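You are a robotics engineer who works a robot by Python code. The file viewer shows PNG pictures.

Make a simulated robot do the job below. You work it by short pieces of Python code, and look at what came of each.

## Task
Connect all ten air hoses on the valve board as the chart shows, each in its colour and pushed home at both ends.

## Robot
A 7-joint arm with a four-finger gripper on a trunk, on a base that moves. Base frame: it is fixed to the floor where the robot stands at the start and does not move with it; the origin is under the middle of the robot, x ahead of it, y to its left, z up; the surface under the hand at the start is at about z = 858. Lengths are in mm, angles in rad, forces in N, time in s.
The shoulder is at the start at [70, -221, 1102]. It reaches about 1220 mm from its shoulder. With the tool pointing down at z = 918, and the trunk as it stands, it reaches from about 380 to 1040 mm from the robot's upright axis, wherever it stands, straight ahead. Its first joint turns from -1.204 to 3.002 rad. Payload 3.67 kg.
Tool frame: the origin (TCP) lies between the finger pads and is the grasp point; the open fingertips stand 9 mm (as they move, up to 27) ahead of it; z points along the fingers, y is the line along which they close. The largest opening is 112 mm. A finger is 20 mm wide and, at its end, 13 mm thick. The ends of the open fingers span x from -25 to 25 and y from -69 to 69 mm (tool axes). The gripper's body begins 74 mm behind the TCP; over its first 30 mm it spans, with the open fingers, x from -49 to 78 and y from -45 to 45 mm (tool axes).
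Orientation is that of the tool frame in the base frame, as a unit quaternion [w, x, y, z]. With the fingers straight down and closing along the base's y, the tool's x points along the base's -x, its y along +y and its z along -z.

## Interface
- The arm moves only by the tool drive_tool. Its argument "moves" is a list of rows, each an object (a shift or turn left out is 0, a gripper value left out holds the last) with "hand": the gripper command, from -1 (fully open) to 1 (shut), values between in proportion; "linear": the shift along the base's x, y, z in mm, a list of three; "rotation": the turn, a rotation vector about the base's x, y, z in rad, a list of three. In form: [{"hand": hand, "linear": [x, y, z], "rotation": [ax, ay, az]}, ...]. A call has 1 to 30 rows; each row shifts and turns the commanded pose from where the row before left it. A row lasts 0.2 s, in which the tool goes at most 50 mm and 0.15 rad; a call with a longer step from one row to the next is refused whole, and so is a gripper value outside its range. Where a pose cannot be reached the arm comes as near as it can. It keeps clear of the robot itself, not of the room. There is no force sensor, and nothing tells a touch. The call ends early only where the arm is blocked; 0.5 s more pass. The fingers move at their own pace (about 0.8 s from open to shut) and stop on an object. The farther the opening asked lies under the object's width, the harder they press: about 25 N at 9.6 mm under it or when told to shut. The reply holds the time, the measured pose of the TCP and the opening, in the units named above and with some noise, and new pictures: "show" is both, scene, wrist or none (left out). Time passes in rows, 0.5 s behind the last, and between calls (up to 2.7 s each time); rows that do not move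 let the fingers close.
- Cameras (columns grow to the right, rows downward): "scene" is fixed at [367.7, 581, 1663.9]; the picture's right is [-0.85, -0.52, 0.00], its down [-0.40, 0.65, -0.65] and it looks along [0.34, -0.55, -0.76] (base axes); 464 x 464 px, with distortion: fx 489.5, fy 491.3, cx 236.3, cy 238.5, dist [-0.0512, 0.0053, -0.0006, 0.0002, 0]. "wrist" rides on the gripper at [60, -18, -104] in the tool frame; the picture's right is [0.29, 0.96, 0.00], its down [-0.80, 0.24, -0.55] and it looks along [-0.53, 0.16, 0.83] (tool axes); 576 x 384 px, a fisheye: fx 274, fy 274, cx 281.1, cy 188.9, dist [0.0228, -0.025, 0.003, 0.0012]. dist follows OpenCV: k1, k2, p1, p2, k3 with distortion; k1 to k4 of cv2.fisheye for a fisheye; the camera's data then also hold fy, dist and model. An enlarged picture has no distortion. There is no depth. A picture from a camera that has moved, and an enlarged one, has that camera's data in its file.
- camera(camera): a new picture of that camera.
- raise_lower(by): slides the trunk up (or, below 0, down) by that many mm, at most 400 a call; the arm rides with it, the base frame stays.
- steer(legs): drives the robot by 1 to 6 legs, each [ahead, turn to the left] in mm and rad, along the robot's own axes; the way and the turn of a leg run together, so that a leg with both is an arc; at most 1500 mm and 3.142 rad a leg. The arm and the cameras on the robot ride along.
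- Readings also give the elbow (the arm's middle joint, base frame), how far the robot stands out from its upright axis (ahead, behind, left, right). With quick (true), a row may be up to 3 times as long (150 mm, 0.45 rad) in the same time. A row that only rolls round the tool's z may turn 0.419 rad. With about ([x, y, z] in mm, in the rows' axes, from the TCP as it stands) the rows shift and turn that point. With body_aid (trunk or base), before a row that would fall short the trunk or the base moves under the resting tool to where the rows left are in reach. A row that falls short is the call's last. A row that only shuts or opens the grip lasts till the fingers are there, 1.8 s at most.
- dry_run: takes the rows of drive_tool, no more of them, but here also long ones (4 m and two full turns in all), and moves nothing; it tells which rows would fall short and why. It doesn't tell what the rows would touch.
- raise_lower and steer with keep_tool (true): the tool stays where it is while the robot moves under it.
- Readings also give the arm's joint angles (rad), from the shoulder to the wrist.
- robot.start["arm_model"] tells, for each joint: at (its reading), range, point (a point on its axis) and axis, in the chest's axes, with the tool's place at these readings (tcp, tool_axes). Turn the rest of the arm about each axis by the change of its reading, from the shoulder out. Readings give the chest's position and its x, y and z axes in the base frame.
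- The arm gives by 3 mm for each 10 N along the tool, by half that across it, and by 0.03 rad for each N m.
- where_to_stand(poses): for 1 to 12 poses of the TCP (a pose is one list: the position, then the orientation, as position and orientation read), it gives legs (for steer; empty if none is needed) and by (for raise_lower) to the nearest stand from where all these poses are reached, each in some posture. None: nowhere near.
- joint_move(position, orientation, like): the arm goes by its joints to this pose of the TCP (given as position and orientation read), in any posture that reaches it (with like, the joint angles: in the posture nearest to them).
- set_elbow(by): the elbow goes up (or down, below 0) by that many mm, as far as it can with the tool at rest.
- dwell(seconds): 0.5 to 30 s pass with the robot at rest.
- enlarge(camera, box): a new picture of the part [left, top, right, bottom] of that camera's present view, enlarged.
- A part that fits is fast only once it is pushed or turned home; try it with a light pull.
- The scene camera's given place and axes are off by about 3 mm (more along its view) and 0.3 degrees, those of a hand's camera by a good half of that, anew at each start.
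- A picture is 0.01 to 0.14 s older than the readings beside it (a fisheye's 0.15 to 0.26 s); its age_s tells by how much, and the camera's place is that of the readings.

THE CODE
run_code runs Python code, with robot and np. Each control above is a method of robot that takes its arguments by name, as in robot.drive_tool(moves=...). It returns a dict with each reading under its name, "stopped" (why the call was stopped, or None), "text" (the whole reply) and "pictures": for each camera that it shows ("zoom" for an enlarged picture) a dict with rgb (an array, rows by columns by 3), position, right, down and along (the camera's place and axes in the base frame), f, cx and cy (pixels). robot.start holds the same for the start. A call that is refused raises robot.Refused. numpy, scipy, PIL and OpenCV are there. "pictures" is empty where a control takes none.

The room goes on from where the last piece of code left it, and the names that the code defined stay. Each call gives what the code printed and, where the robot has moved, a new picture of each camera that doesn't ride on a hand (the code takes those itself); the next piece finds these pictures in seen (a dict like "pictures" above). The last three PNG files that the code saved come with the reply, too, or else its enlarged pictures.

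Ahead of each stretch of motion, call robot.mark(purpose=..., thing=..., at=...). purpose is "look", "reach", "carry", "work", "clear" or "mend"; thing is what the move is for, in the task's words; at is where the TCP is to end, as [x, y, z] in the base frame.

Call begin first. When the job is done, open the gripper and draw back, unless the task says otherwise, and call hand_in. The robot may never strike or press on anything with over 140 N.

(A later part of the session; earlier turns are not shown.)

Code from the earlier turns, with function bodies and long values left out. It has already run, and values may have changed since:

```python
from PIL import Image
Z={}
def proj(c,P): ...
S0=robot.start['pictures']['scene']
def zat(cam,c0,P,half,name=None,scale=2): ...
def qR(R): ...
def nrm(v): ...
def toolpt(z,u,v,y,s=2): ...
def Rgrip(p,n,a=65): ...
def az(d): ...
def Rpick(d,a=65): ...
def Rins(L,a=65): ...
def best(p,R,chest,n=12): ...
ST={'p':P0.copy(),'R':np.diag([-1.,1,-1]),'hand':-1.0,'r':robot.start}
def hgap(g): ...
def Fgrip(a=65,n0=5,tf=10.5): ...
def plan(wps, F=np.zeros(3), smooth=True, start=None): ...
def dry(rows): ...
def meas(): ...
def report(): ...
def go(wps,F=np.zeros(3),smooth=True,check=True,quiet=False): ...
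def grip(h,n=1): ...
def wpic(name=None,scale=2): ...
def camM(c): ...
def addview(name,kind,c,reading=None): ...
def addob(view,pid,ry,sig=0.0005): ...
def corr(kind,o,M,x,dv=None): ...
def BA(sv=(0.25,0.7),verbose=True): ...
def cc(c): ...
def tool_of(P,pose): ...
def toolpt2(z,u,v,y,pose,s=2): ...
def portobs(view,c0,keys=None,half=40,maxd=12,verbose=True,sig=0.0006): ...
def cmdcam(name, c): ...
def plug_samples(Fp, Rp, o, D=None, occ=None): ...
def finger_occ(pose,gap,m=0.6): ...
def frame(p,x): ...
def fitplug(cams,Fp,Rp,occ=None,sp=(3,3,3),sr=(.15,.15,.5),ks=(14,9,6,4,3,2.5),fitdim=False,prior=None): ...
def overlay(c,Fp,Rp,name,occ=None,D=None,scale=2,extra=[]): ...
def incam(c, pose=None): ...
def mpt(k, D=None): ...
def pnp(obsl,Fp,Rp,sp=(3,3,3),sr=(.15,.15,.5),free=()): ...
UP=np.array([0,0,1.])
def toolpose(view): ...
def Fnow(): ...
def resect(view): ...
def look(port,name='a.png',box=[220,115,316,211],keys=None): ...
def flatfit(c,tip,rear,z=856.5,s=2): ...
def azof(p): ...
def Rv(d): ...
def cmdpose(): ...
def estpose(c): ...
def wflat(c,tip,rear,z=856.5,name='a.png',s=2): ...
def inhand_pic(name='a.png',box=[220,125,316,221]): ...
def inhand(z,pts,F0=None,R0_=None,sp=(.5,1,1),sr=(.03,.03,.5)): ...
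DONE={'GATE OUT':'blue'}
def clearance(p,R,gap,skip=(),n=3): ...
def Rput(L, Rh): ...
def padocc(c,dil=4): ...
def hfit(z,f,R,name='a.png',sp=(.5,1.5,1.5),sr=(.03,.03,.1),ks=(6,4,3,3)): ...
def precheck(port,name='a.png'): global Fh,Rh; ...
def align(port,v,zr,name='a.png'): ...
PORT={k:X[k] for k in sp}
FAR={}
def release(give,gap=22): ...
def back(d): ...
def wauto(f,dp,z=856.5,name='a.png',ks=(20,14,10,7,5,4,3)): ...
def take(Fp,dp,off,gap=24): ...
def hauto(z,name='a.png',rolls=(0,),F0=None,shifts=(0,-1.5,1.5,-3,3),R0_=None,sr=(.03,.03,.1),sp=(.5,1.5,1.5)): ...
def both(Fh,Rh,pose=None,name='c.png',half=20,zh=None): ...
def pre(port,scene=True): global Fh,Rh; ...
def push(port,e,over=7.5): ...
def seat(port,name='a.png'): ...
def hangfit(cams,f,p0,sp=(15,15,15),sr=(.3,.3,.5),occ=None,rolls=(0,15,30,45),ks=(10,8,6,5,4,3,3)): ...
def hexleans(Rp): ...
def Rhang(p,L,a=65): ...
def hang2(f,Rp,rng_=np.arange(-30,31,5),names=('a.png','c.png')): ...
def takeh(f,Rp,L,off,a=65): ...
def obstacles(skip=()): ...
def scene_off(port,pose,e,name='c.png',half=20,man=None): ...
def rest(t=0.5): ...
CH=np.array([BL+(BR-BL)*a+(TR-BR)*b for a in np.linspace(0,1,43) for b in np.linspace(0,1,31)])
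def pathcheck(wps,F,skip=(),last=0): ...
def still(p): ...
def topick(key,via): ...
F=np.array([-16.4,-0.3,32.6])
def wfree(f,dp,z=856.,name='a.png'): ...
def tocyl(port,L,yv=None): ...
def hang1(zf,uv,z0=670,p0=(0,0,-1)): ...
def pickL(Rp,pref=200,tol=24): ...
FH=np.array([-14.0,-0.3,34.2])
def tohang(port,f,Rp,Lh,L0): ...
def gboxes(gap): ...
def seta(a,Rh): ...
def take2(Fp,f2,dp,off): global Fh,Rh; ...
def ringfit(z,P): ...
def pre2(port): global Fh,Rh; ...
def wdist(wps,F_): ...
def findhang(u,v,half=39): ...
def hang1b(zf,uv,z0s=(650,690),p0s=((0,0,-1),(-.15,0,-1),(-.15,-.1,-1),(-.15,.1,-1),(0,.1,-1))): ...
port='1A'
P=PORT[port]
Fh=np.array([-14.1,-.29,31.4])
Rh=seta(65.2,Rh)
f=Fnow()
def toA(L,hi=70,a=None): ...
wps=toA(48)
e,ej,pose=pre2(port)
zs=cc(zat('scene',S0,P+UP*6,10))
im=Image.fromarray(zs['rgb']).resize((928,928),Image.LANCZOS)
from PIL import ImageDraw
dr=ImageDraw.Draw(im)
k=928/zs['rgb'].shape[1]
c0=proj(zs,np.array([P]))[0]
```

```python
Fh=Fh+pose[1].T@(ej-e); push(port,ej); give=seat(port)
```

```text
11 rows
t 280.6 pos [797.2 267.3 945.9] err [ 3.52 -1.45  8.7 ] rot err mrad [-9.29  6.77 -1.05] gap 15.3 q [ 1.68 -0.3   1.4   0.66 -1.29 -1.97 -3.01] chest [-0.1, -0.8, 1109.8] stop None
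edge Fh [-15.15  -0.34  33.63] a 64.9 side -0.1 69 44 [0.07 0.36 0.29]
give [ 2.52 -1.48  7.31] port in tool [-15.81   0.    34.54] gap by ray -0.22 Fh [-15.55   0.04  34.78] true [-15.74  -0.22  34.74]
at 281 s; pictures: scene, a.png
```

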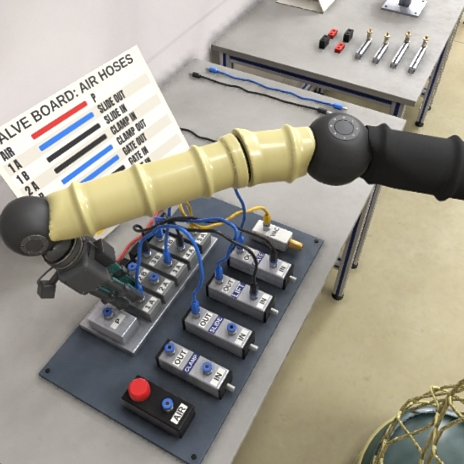

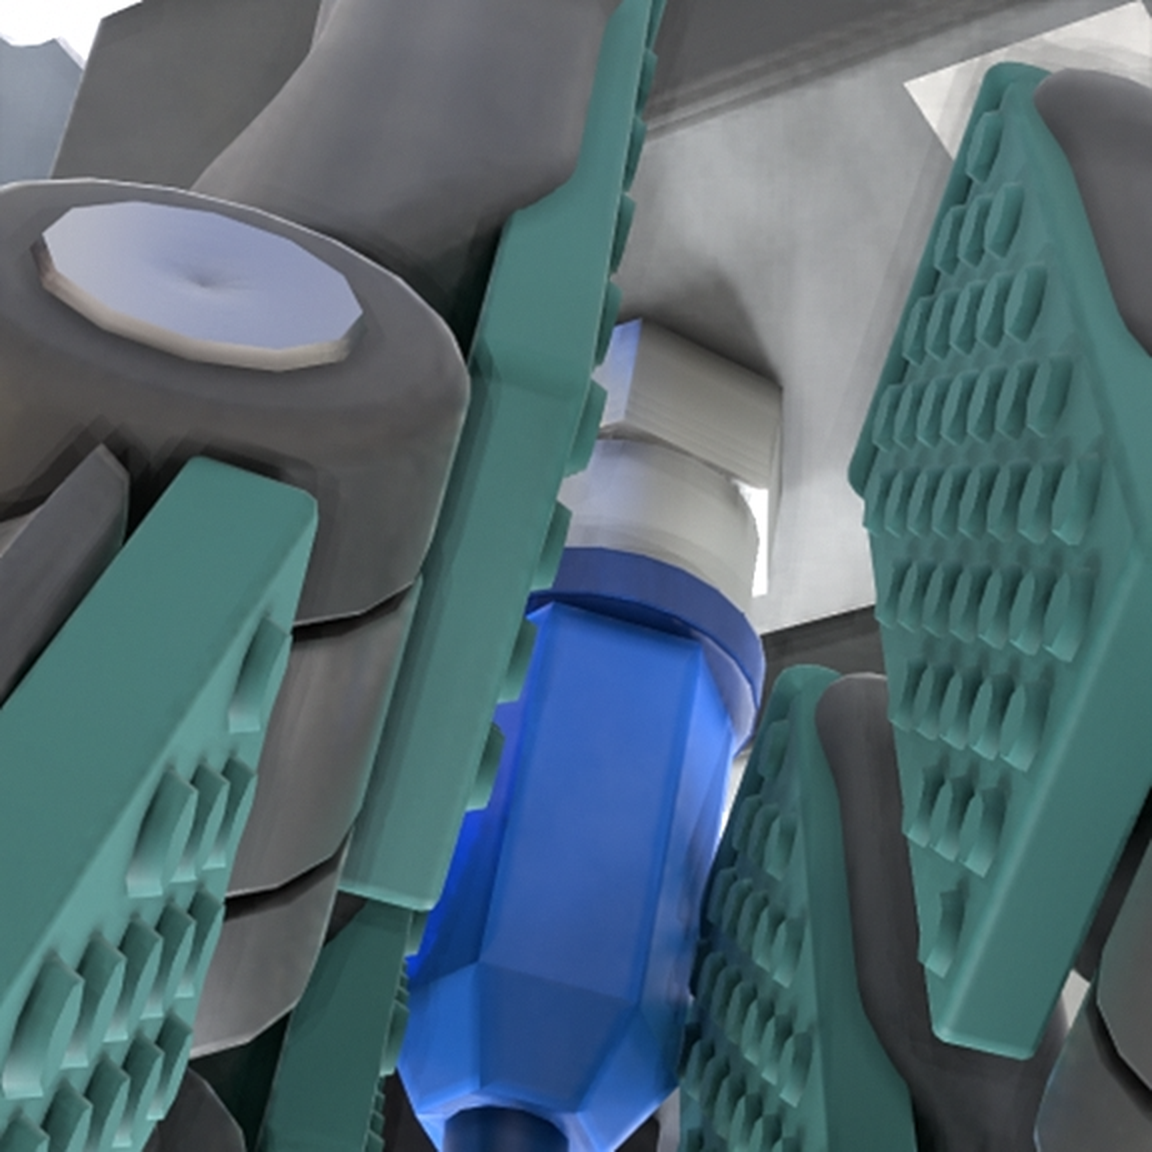

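```python
DONE['1A']='blue';Fsave=Fh.copy();Fh=F.copy()
def leave48(): 
    return [(back(20),Rins(47,68),None,20),(back(46),Rins(43,73),None,20),([850,235,1040],Rins(18,82),hgap(24)),([875,40,1070],Rins(0,95))]
for key in ('black250','black500'):
    f,dp=FAR[key];wps=topick(key,leave48()+[([925,-215,1030],Rins(0,116))]);pathcheck(wps+[(np.r_[f[:2],856],None,None,7)],F,['1A'])
Fh=Fsave
print(CH.min(0),CH.max(0),CH[CH[:,1]<-170][::6])
Z['m']=zat('scene',S0,np.array([1050,-200,900.]),60,'b.png')
```

```text
37 rows; [('P', (4.5, 'tip', 1)), ('1B', (8.3, 'tip', 1)), ('wall', (21.1, 'tip', 37)), ('chart', (21.6, 'wrist', 37))] ; every row is in reach
40 rows; [('P', (4.5, 'tip', 1)), ('1B', (8.3, 'tip', 1)), ('wall', (35.1, 'tip', 40))] ; would fall short: row 19, 20 (row 19: joint 7 at its end (1 is at the shoulder); short by 8.0 mm and 0.0 rad; another posture of the arm reaches the last pose; with body_aid the robot looks for a place from which the rows are in reach)
[ 953.57 -193.06  850.  ] [1137.11  240.46 1107.55] [[1068.75 -170.14 1038.87]
 [1099.8  -172.22 1090.38]
 [ 969.77 -173.64  875.75]
 [1000.81 -175.71  927.26]
 [1031.86 -177.79  978.77]
 [1062.91 -179.87 1030.28]
 [1093.95 -181.95 1081.79]
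 [ 963.92 -183.37  867.17]
 [ 994.96 -185.44  918.68]
 [1026.01 -187.52  970.19]
 [1057.06 -189.6  1021.7 ]
 [1088.1  -191.67 1073.21]]
at 281 s; pictures: scene, b.png
```

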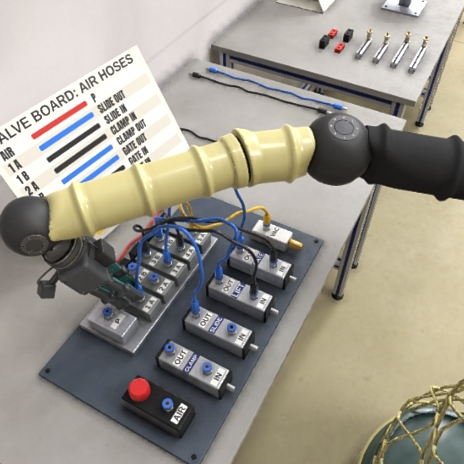

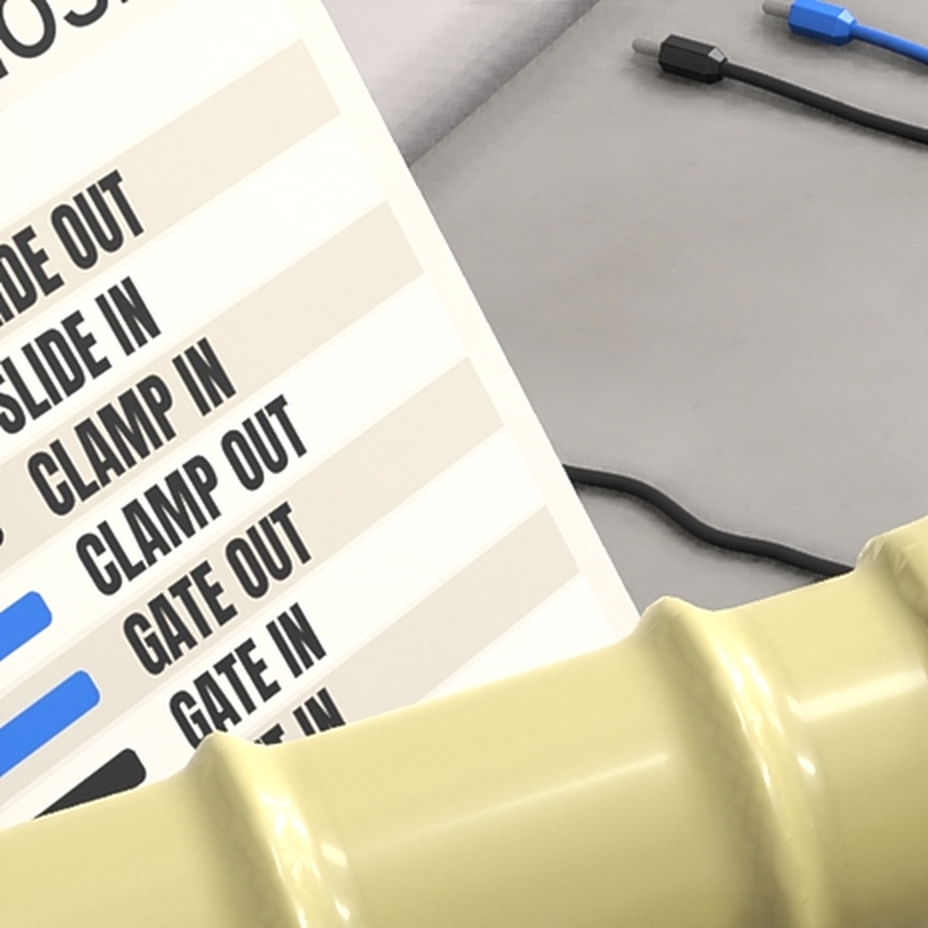

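```python
key='black250';f,dp=FAR[key]
robot.mark(purpose='clear',thing='blue hose at 1A',at=(ST['p']-ST['R'][:,2]*45).tolist())
release(8,21);Fh=F.copy()
wps=topick(key,leave48()+[([925,-225,1030],Rins(0,116))]);pathcheck(wps,F,['1A'])
robot.mark(purpose='reach',thing='black hose for SLIDE IN - 1B',at=(f-Rpick(dp)@F).tolist())
go(wps,F);Fp,dp,off,f2=wfree(f,dp)
```

```text
t 281.7 pos [795.8 267.2 945.4] err [ 2.12 -1.55  1.7 ] rot err mrad [ 1.38  2.03 -3.51] gap 20.7 q [ 1.68 -0.29  1.41  0.69 -1.29 -1.96 -3.  ] chest [1.8, -0.5, 1107.6] stop None
34 rows; [('1B', (6.1, 'tip', 1)), ('P', (7.2, 'tip', 1)), ('chart', (24.6, 'wrist', 34)), ('wall', (26.1, 'tip', 34))] ; every row is in reach
34 rows
t 289.6 pos [1153.4 -262.9  899.3] err [ 2.27 -1.66 -0.34] rot err mrad [ 0.09  2.85 -0.67] gap 24.1 q [ 1.55  0.57  1.38  1.1  -2.49 -0.53 -1.99] chest [0.2, -0.5, 1092.3] stop None
F [1181.35 -258.57  856.  ] vs [ 2.63  1.61 -0.46] az 8.73607641584275 60 28 in tool [-27.11  -2.82  44.62] pose off [ 1.43 -1.12 -0.16]
free depth [1182.48 -258.64  854.55] 29
at 290 s; pictures: scene, b.png, a.png
```

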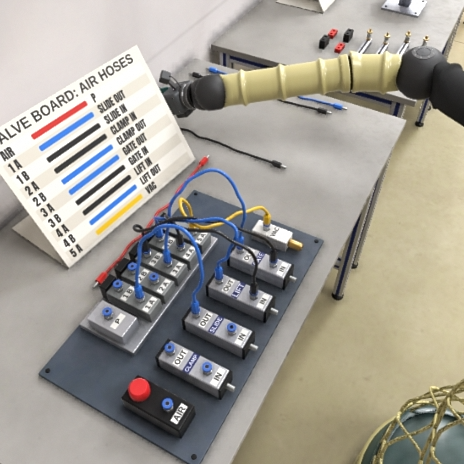

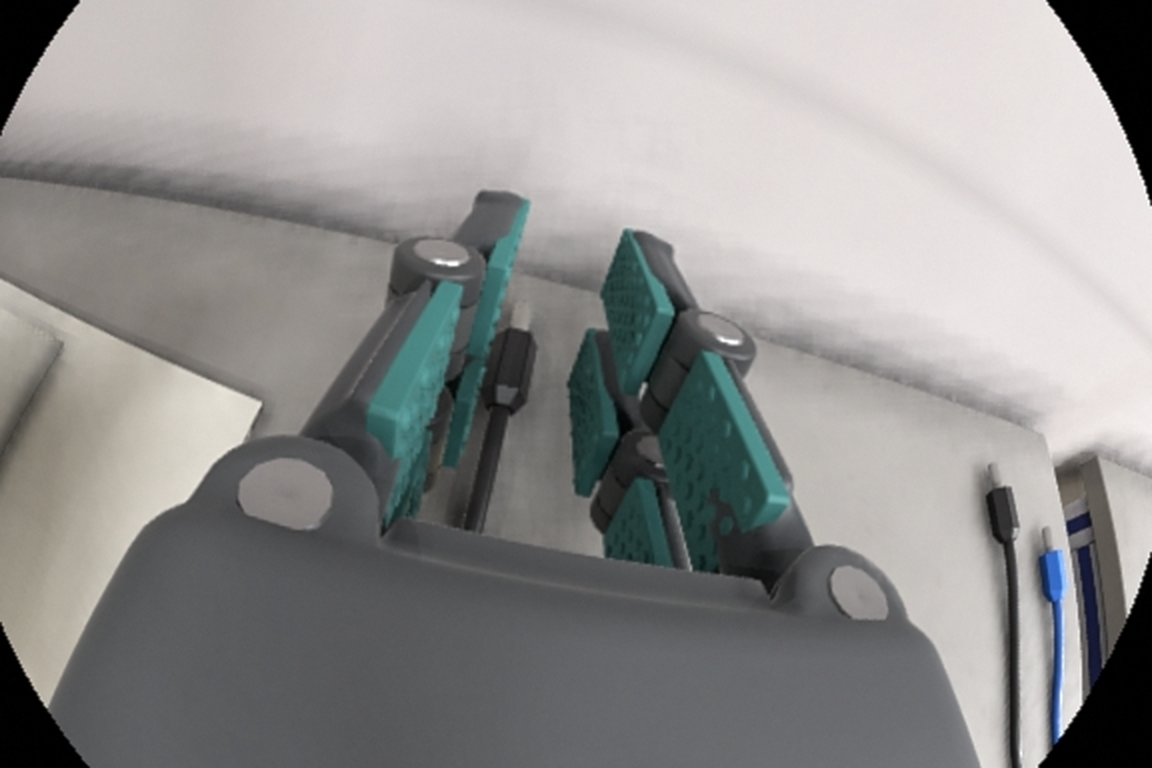

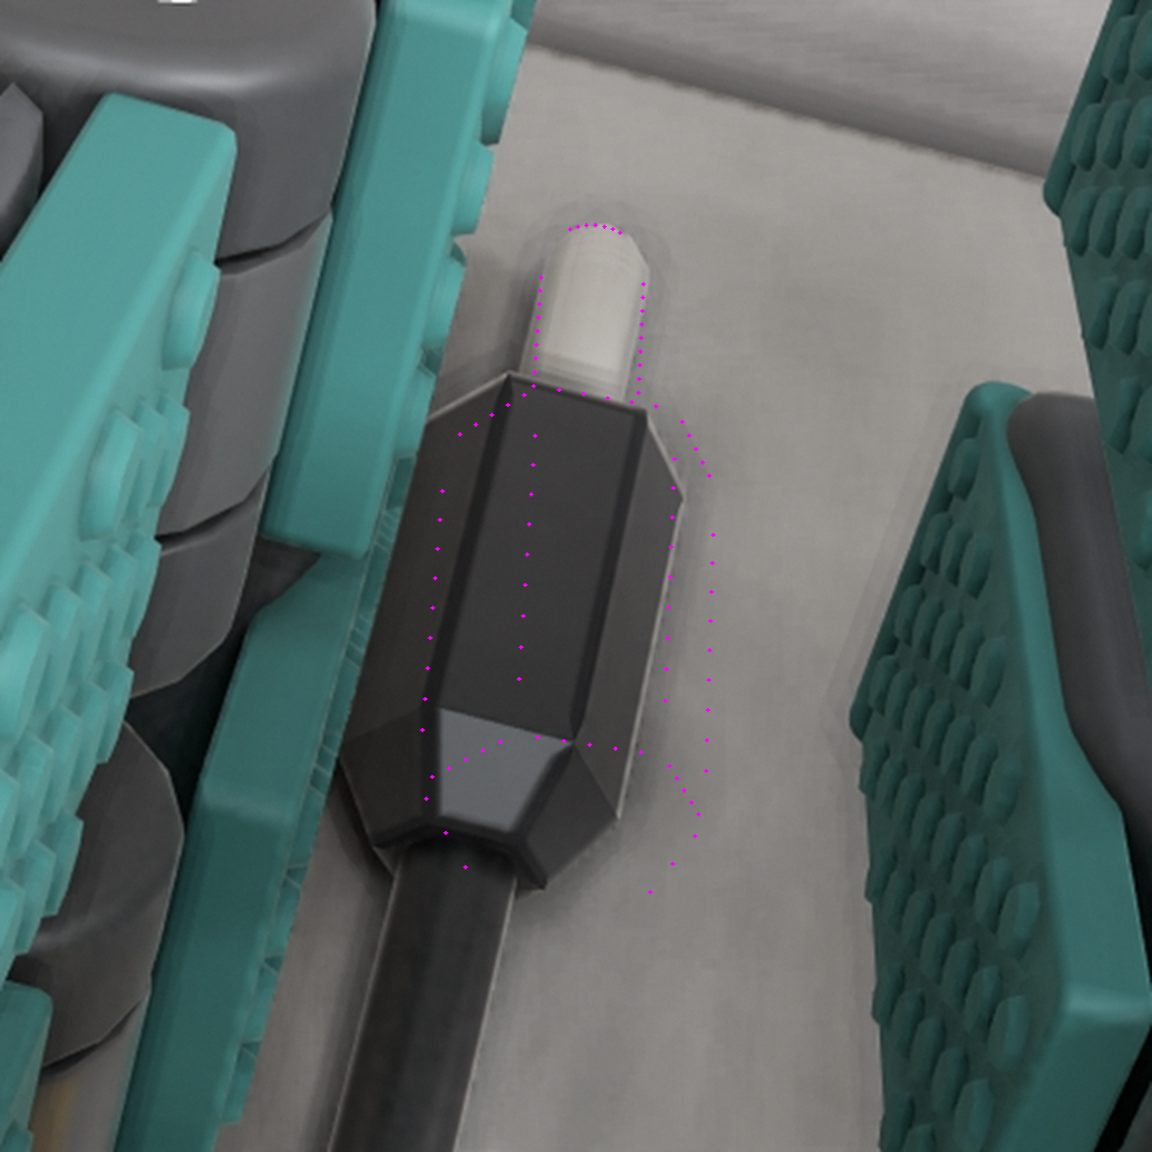

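```python
Fp,dp,off,f2=wfree(np.array([1181.5,-257.3,856.]),1.5)
```

```text
F [1181.35 -257.05  856.01] vs [-0.15  0.25  0.01] az 0.8361161708191986 84 55 in tool [-27.08  -4.33  44.66] pose off [ 1.43 -1.12 -0.16]
free depth [1181.9  -257.07  855.27] 57
at 290 s; pictures: b.png, a.png
```

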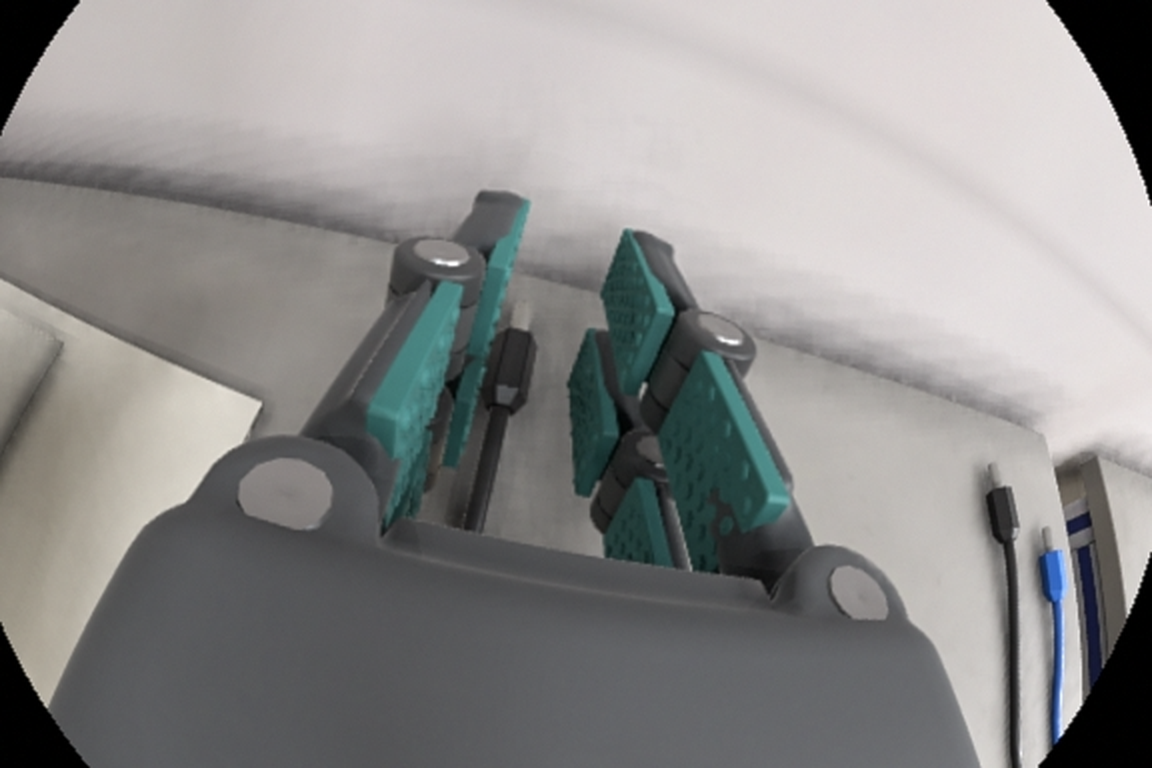

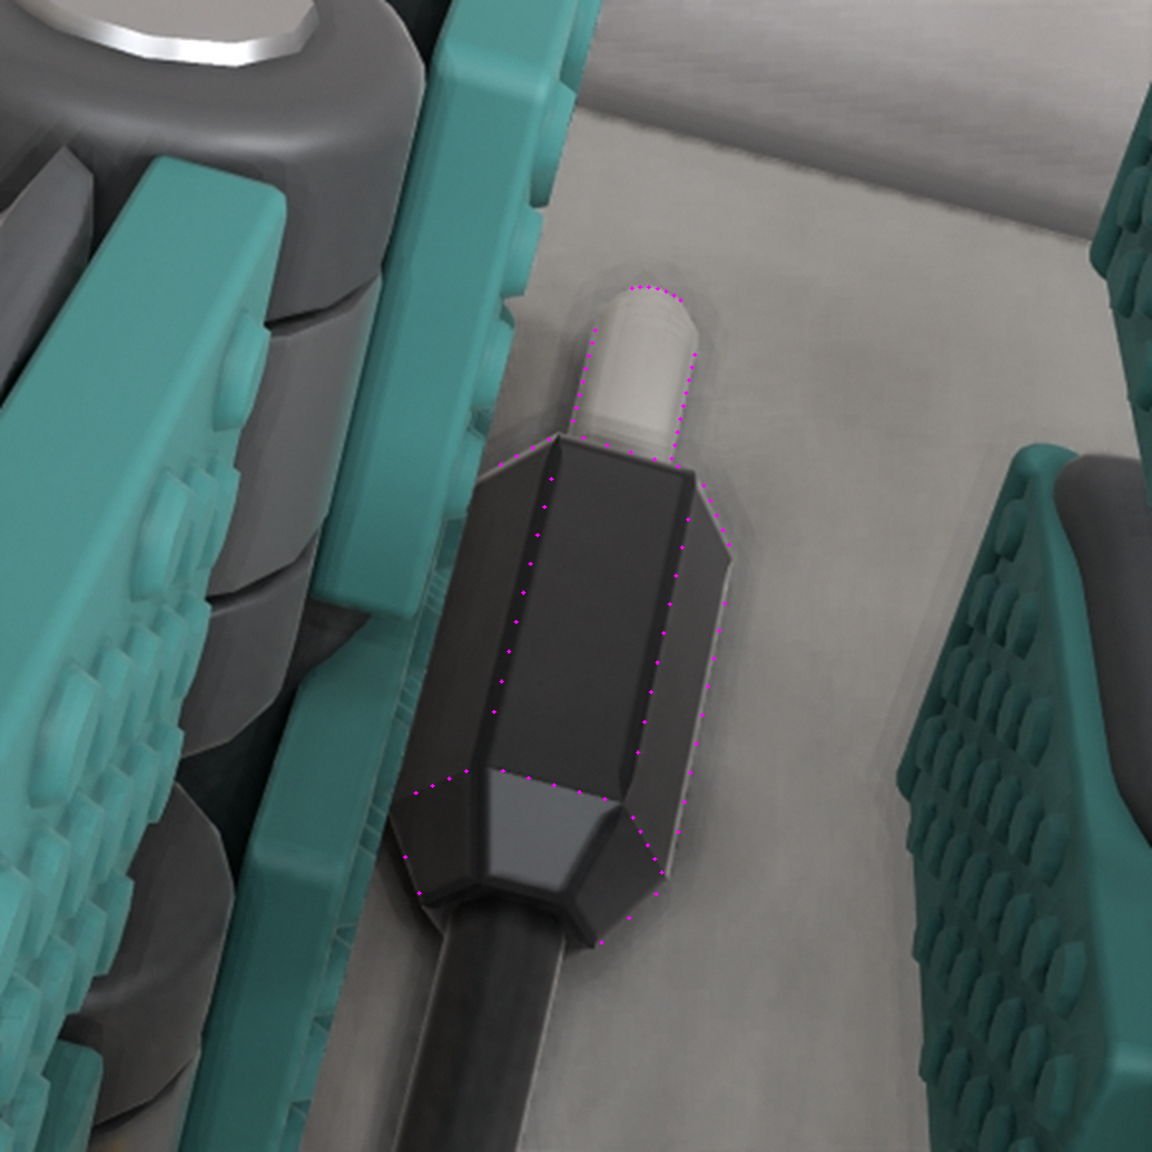

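```python
take2(Fp,f2,dp,off)
port='SLIDE IN';P=PORT[port]
for L in (30,45,55,65): R=Rput(L,Rh);print(L,clearance(P-R@Fh,R,23,[port]))
L0=52;wps=tocyl(port,L0);f=Fnow()
wps[0]=(f+[-8,-8,50],)+wps[0][1:];wps[1]=([f[0]-150,-295,1100],)+wps[1][1:];wps[2]=([790,-270,1185],)+wps[2][1:]
pathcheck(wps,Fh,[port]);print([np.round(w[0]) for w in wps])
```

```text
5 rows
t 290.9 pos [1160.2 -258.2  885.4] err [ 2.67 -1.63  0.89] rot err mrad [1.97 2.86 0.9 ] gap 24.1 q [ 1.54  0.55  1.38  1.07 -2.52 -0.53 -1.96] chest [0.2, -1.0, 1092.2] stop None
t 291.5 pos [1160.1 -257.7  884.9] err [ 2.57 -1.13  0.39] rot err mrad [0.89 2.85 2.59] gap 15.1 q [ 1.54  0.55  1.38  1.07 -2.52 -0.53 -1.96] chest [0.3, -0.8, 1092.2] stop None
edge Fh [-18.07  -0.1   35.58] a 63.9 side -0.4 54 40 [0.13 0.51 0.39]
[-16.68  -0.38  33.03]
30 [(('knuckle', 'SLIDE OUT plug'), 1.6), (('tip', 'SLIDE OUT plug'), 6.1), (('prox', 'SLIDE OUT plug'), 14.5)]
45 [(('knuckle', 'SLIDE OUT plug'), 8.7), (('tip', 'SLIDE OUT plug'), 17.2), (('prox', 'SLIDE OUT plug'), 17.4)]
55 [(('knuckle', 'SLIDE OUT plug'), 18.5), (('tip', 'SLIDE OUT'), 24.6), (('prox', 'SLIDE OUT plug'), 25.3)]
65 [(('tip', 'CLAMP IN'), 22.8), (('knuckle', 'CLAMP IN'), 24.9), (('knuckle', 'SLIDE OUT plug'), 26.6)]
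41 rows; [('chart', (15.3, 'wrist', 1)), ('wall', (20.4, 'tip', 1)), ('SLIDE OUT plug', (27.5, 'tip', 41)), ('CLAMP IN', (36.3, 'tip', 41))] ; every row is in reach
[array([1172., -264.,  905.]), array([1030., -295., 1100.]), array([ 790, -270, 1185]), array([ 590, -110, 1175]), array([ 557.,  186., 1080.]), array([ 587.,  208., 1000.]), array([598., 211., 960.]), array([601., 211., 935.]), array([601., 211., 935.])]
at 292 s; pictures: scene, 939_zoom.png
```

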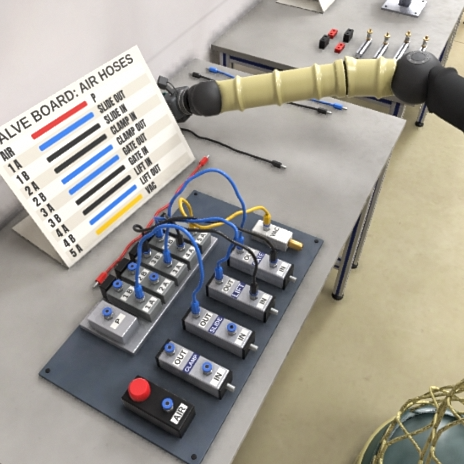

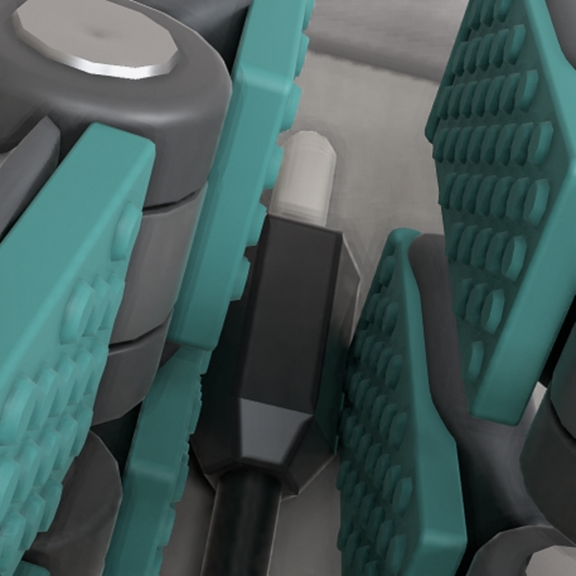

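```python
for L0 in (62,58,54):
    R=Rput(L0,Rh)
    w=wps[:4]+[([540,170,1080],Rput(26,Rh)),([562,205,1000],Rput(L0-10,Rh)),(P+[-5,0,48],R,None,35),(P+UP*23,None,None,15),still(P+UP*23)]
    print(L0,end=' ');pathcheck(w+[(P-UP*8,None,None,10)],Fh,[port])
```

```text
62 45 rows; [('chart', (15.3, 'wrist', 1)), ('CLAMP IN', (19.5, 'knuckle', 45)), ('wall', (20.4, 'tip', 1)), ('SLIDE OUT plug', (26.1, 'prox', 45)), ('SLIDE OUT', (33.2, 'tip', 45))] ; every row is in reach
58 44 rows; [('chart', (15.3, 'wrist', 1)), ('wall', (20.4, 'tip', 1)), ('CLAMP IN', (20.8, 'knuckle', 44)), ('SLIDE OUT plug', (22.7, 'prox', 44)), ('SLIDE OUT', (30.4, 'tip', 44))] ; every row is in reach
54 44 rows; [('chart', (15.3, 'wrist', 1)), ('SLIDE OUT plug', (19.1, 'prox', 44)), ('wall', (20.4, 'tip', 1)), ('CLAMP IN', (22.9, 'knuckle', 44)), ('SLIDE OUT', (27.5, 'tip', 44))] ; every row is in reach
at 292 s; pictures: scene
```

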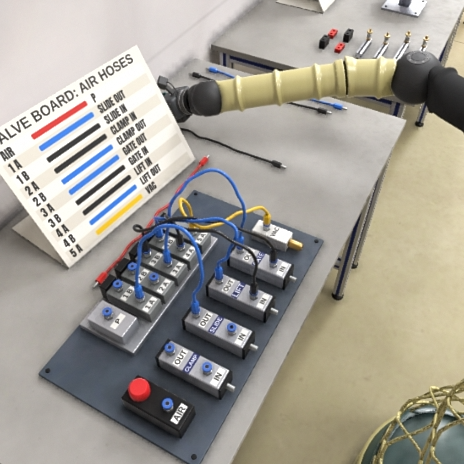

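```python
L0=58;R=Rput(L0,Rh)
wps=wps[:4]+[([540,170,1080],Rput(26,Rh)),([562,205,1000],Rput(L0-10,Rh)),(P+[-5,0,48],R,None,35),(P+UP*23,None,None,15),still(P+UP*23)]
robot.mark(purpose='carry',thing='black hose to SLIDE IN',at=(P-R@Fh).tolist())
go(wps,Fh);e,ej,pose=pre2(port)
```

```text
40 rows
t 301.0 pos [619.6 234.6 959.4] err [ 3.23 -0.76  1.18] rot err mrad [-0.89  5.97  1.09] gap 15.1 q [ 2.01 -0.12  1.16  1.42 -0.89 -1.64 -2.82] chest [-0.6, -0.1, 1101.0] stop None
V39 ['2A', 'CLAMP IN']
edge Fh [-17.34  -0.42  34.32] a 63.3 side -0.8 57 34 [0.08 0.32 0.25]
edge Fh [-17.42  -0.39  34.55] a 62.7 side -0.9 57 35 [0.09 0.31 0.23]
wrist depth vs prior 1.7
ring [ 0.3  -1.25] 28 [ 0.15 -0.33]
tip-port [ 2.25 -2.34  8.54]
off cmd [ 3.09 -2.02  0.74] axis [-0.02  0.01 -1.  ]
scene shift px [5. 0.] score 11.4 vs 4.8 n 28 ring [-1.27 -0.22] 40 joint e [ 2.03 -2.78  8.12] scene resid [0.03 0.   0.01]
at 303 s; pictures: scene, a.png, c.png
```

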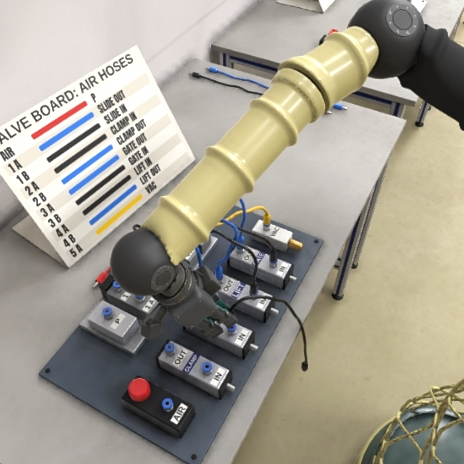

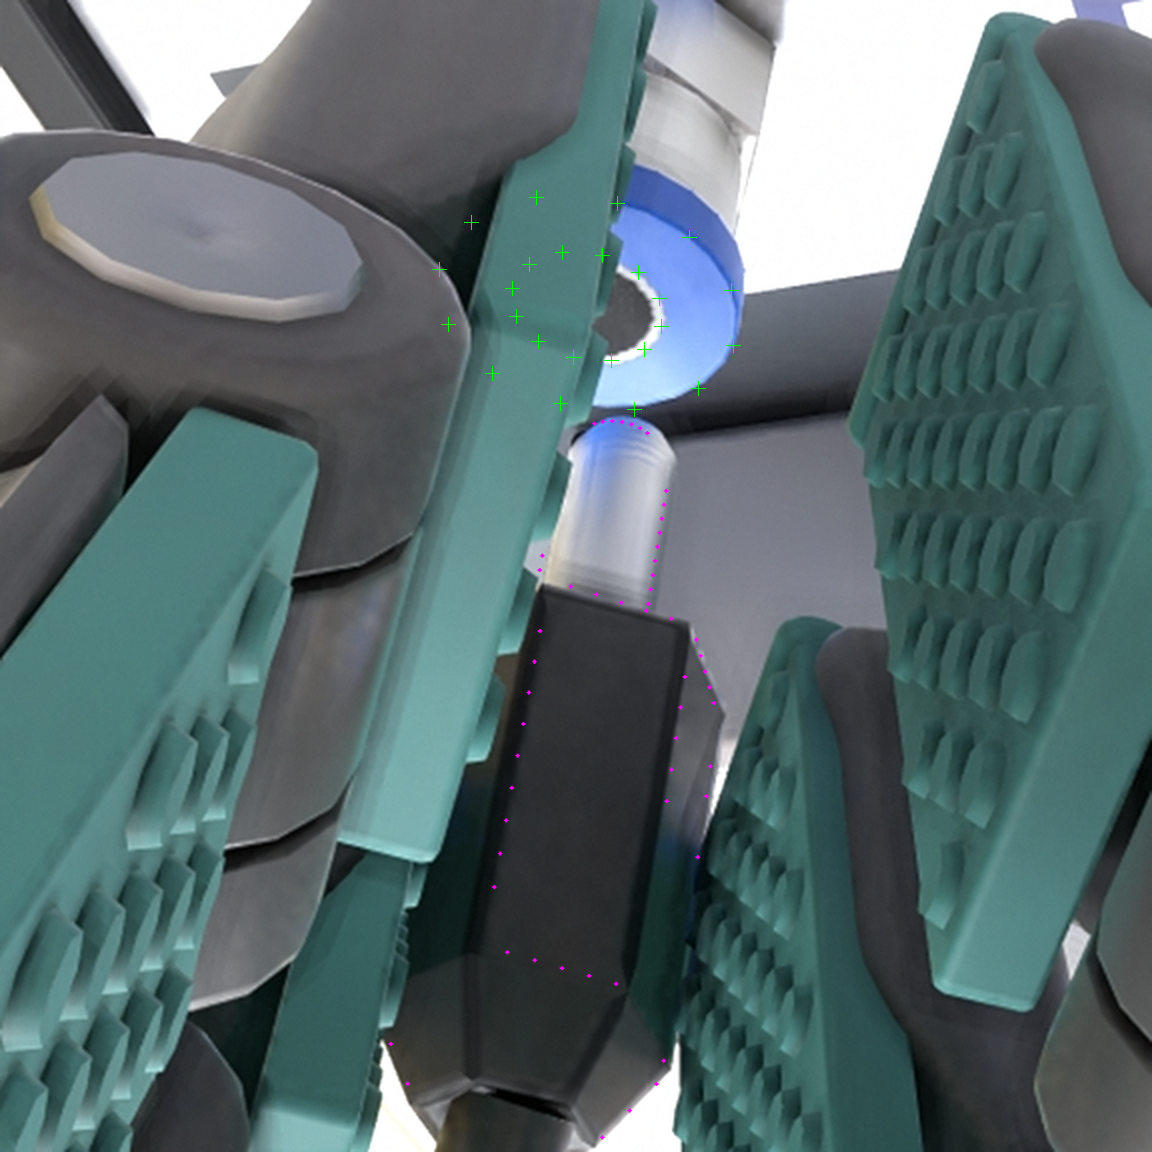

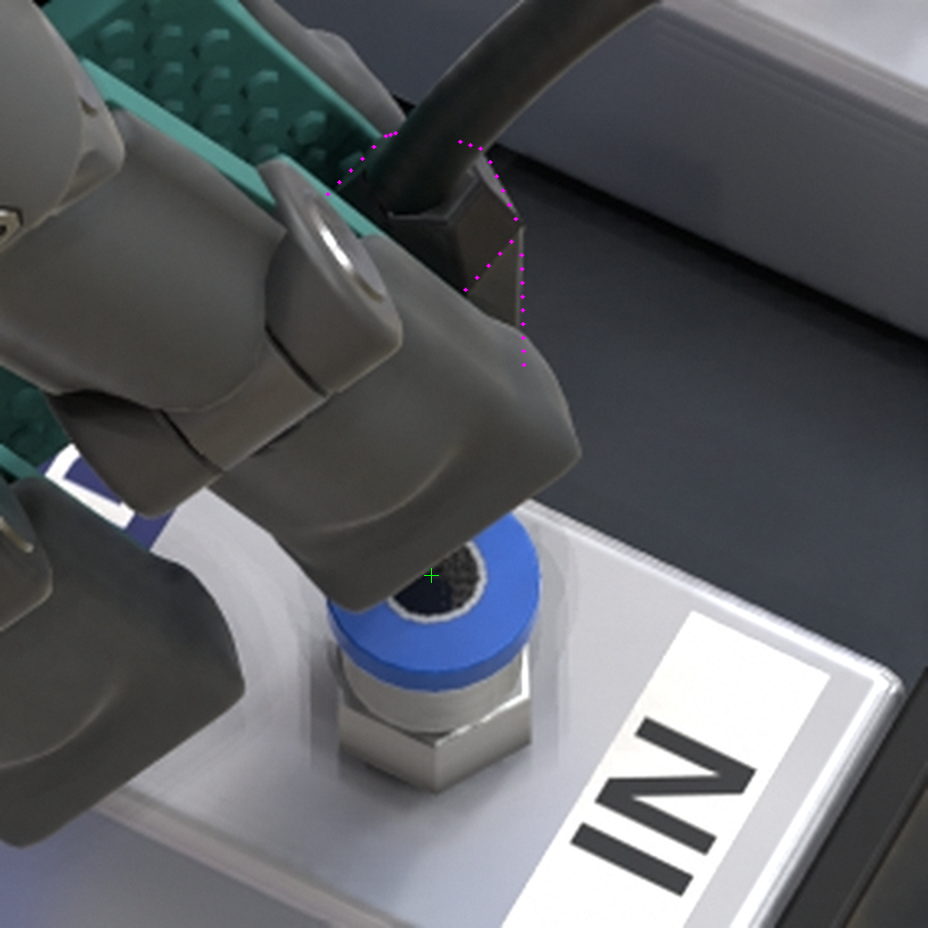

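```python
ej=ej+pose[1][:,1]*0.4
Fh=Fh+pose[1].T@(ej-e); push(port,ej); give=seat(port)
findhang(304,368)
```

```text
11 rows
t 305.6 pos [616.  236.5 935.8] err [ 2.   -1.85  7.91] rot err mrad [-12.44  12.95  -2.45] gap 15.1 q [ 1.99 -0.14  1.13  1.42 -0.89 -1.62 -2.82] chest [-0.1, -0.0, 1100.7] stop None
edge Fh [-17.59  -0.1   34.89] a 63.1 side -0.3 67 48 [0.1  0.37 0.3 ]
give [ 3.   -2.17  7.14] port in tool [-17.13  -0.31  33.58] gap by ray -0.27 Fh [-17.28  -0.02  34.4 ] true [-17.01  -0.21  33.82]
at 306 s; pictures: scene, a.png, c.png
```

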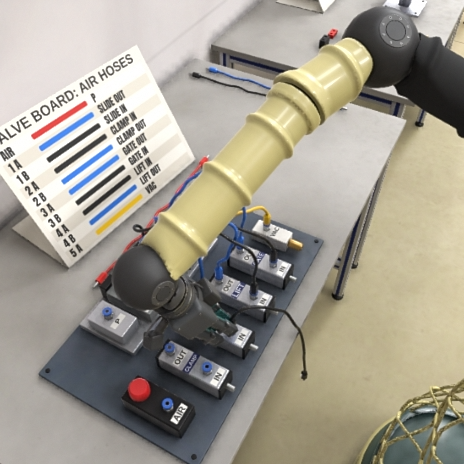

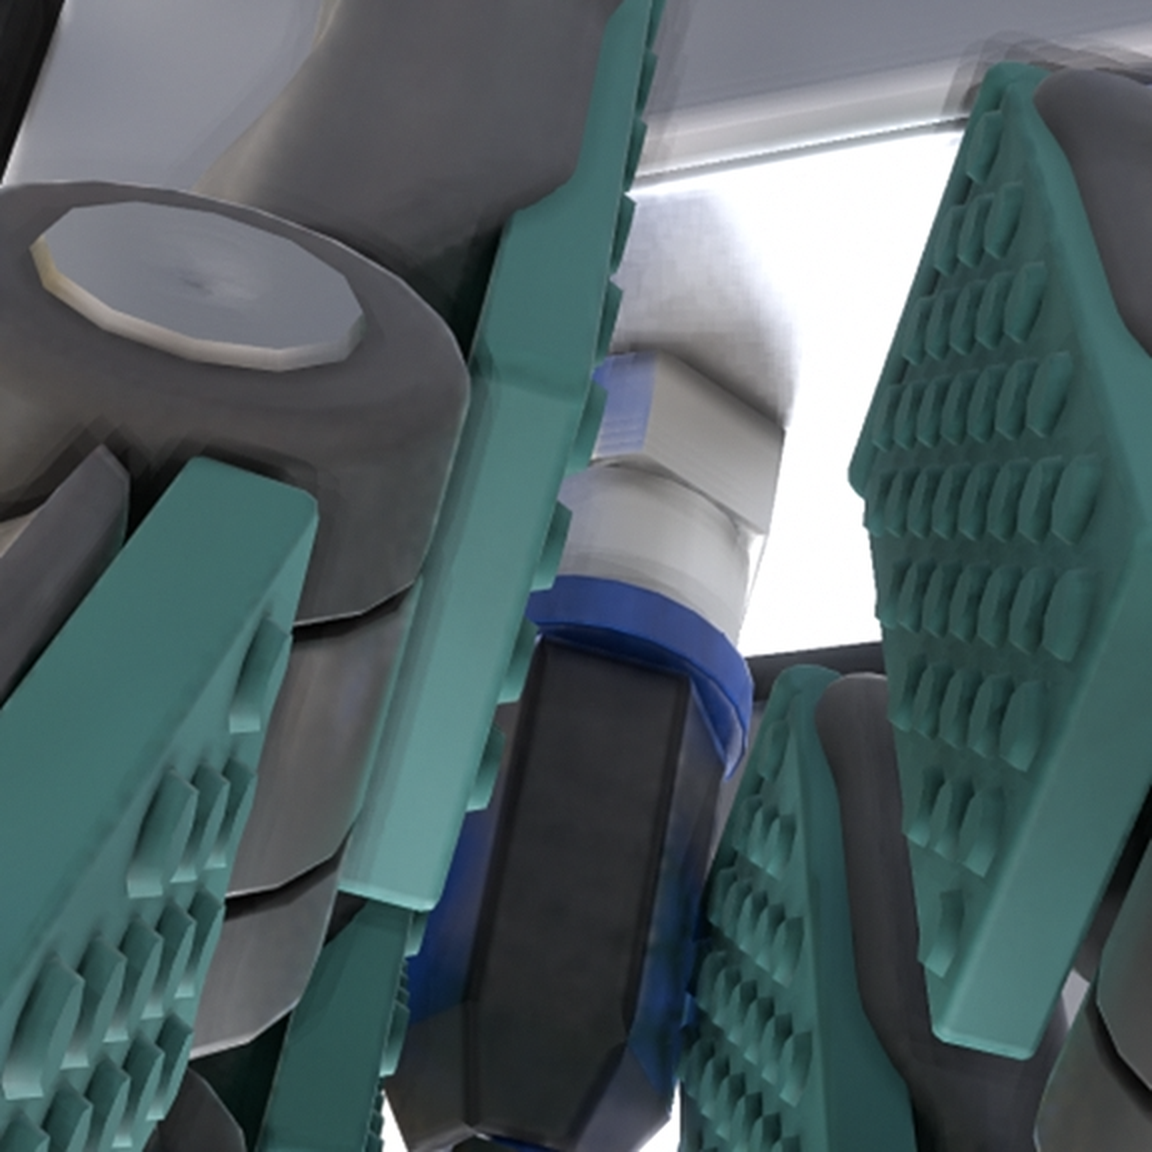

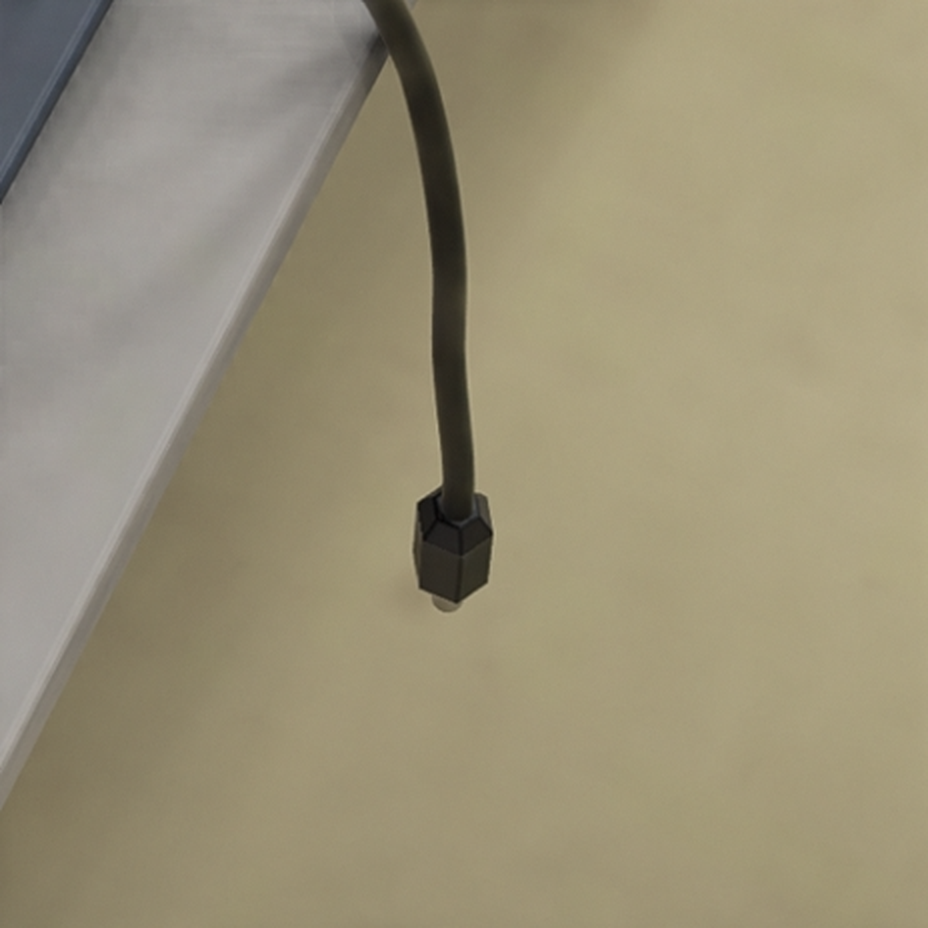

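```python
DONE[port]='black'
fh_,Rh_=hang1b(Z['f'],(450,567),z0s=(600,640))
Lh=pickL(Rh_,200,31);print(Lh)
Fsave=Fh.copy();Fh=FH.copy();wps=tohang(port,fh_,Rh_,Lh,L0);print([np.round(w[0]) for w in wps]);print(wdist(wps,FH));pathcheck(wps+[(fh_+[2,10,15],None,None,20)],FH,[port]);Fh=Fsave
```

```text
[481.85 101.19 640.35] [-0.05 -0.04 -1.  ] 87 81 [(3, 'f'), (33, 'v'), (63, 'f'), (93, 'v'), (123, 'f'), (153, 'v'), (183, 'f'), (213, 'v'), (243, 'f'), (273, 'v'), (303, 'f'), (333, 'v')]
213
[array([608., 230., 939.]), array([ 591.,  261., 1025.]), array([ 491.,  216., 1030.]), array([410., 121., 915.]), array([414., 111., 760.]), array([453.,  83., 658.]), array([453.,  83., 658.])]
[802 804 811 817 812 804 795 784 767 749 730 711 692 673 655 635 613 591 568 546 525 504 486 474 466 459 453 450 446 440 436 435 438 439 439 439]
38 rows; [('CLAMP IN', (21.5, 'knuckle', 1)), ('edge', (24.6, 'wrist', 38)), ('SLIDE OUT plug', (27.5, 'knuckle', 1)), ('SLIDE OUT', (33.9, 'tip', 1))] ; every row is in reach
at 306 s; pictures: scene, c.png
```

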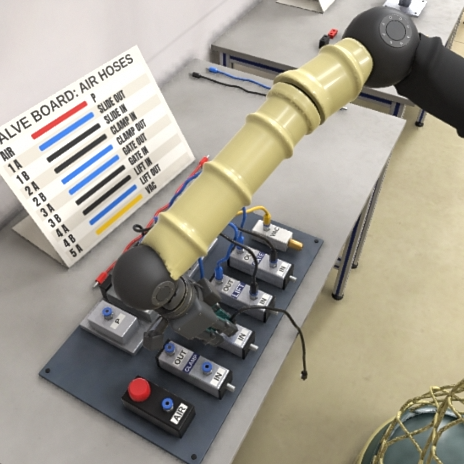

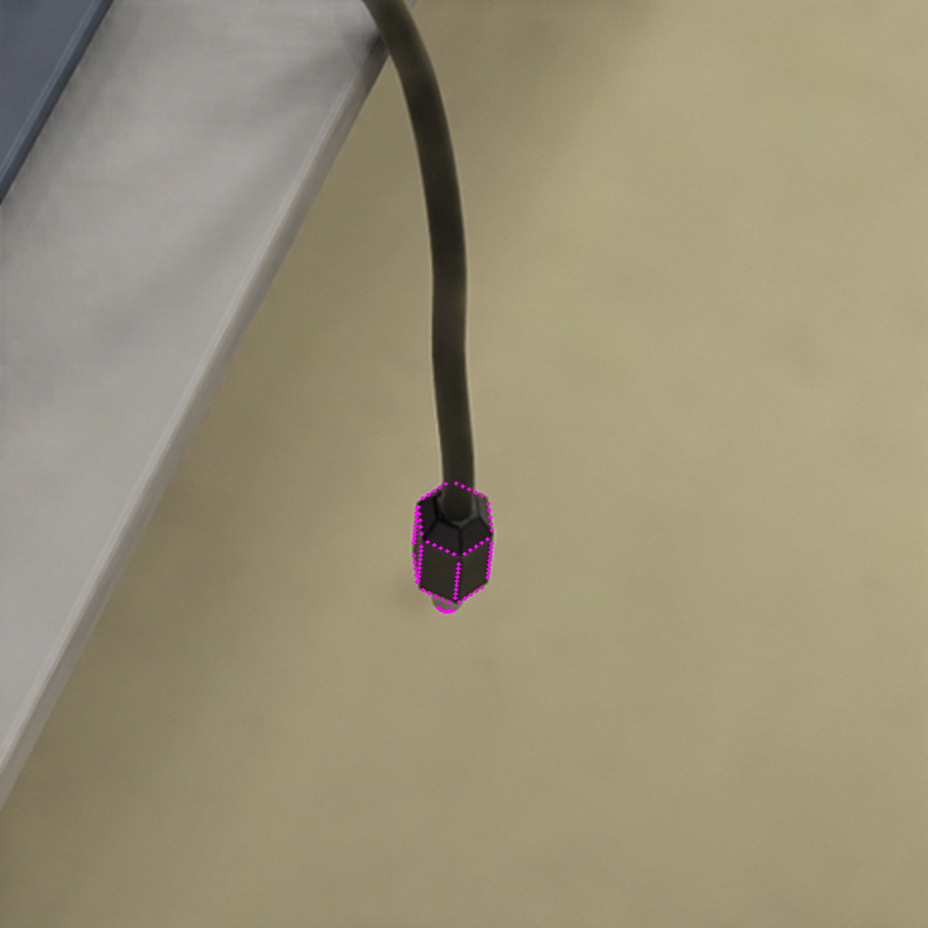

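```python
robot.mark(purpose='clear',thing='black hose at SLIDE IN',at=(ST['p']-ST['R'][:,2]*40).tolist())
release(7.5,23);Fh=FH.copy();wps=tohang(port,fh_,Rh_,Lh,L0)
robot.mark(purpose='reach',thing='free end of the black hose',at=(fh_-Rhang(Rh_[:,2],Lh)@FH).tolist())
go(wps,FH);fh_,Rh_,off=hang2(fh_,Rh_)
```

```text
t 307.2 pos [616.  236.2 935.5] err [ 2.   -2.15  1.61] rot err mrad [3.87 1.41 0.39] gap 22.7 q [ 2.   -0.13  1.14  1.43 -0.9  -1.6  -2.82] chest [1.0, -0.2, 1100.1] stop None
35 rows
t 317.3 pos [434.9  66.6 686.5] err [ 3.17 -2.51  1.41] rot err mrad [-6.09 -1.05  0.14] gap 38.1 q [ 1.89  0.08  0.74  2.39 -2.44 -0.93  2.06] chest [0.0, -0.1, 1100.2] stop None
F [479.49 107.42 651.88] axis [-0.04 -0.03 -1.  ] ray miss [0.51 0.51] wrist only depth diff 4.7 185 143 [(3, 'f'), (33, 'v'), (63, 'f'), (93, 'v'), (123, 'f'), (153, 'v'), (183, 'f'), (213, 'v'), (243, 'f'), (273, 'v'), (303, 'f'), (333, 'v')]
at 317 s; pictures: scene, a.png, c.png
```

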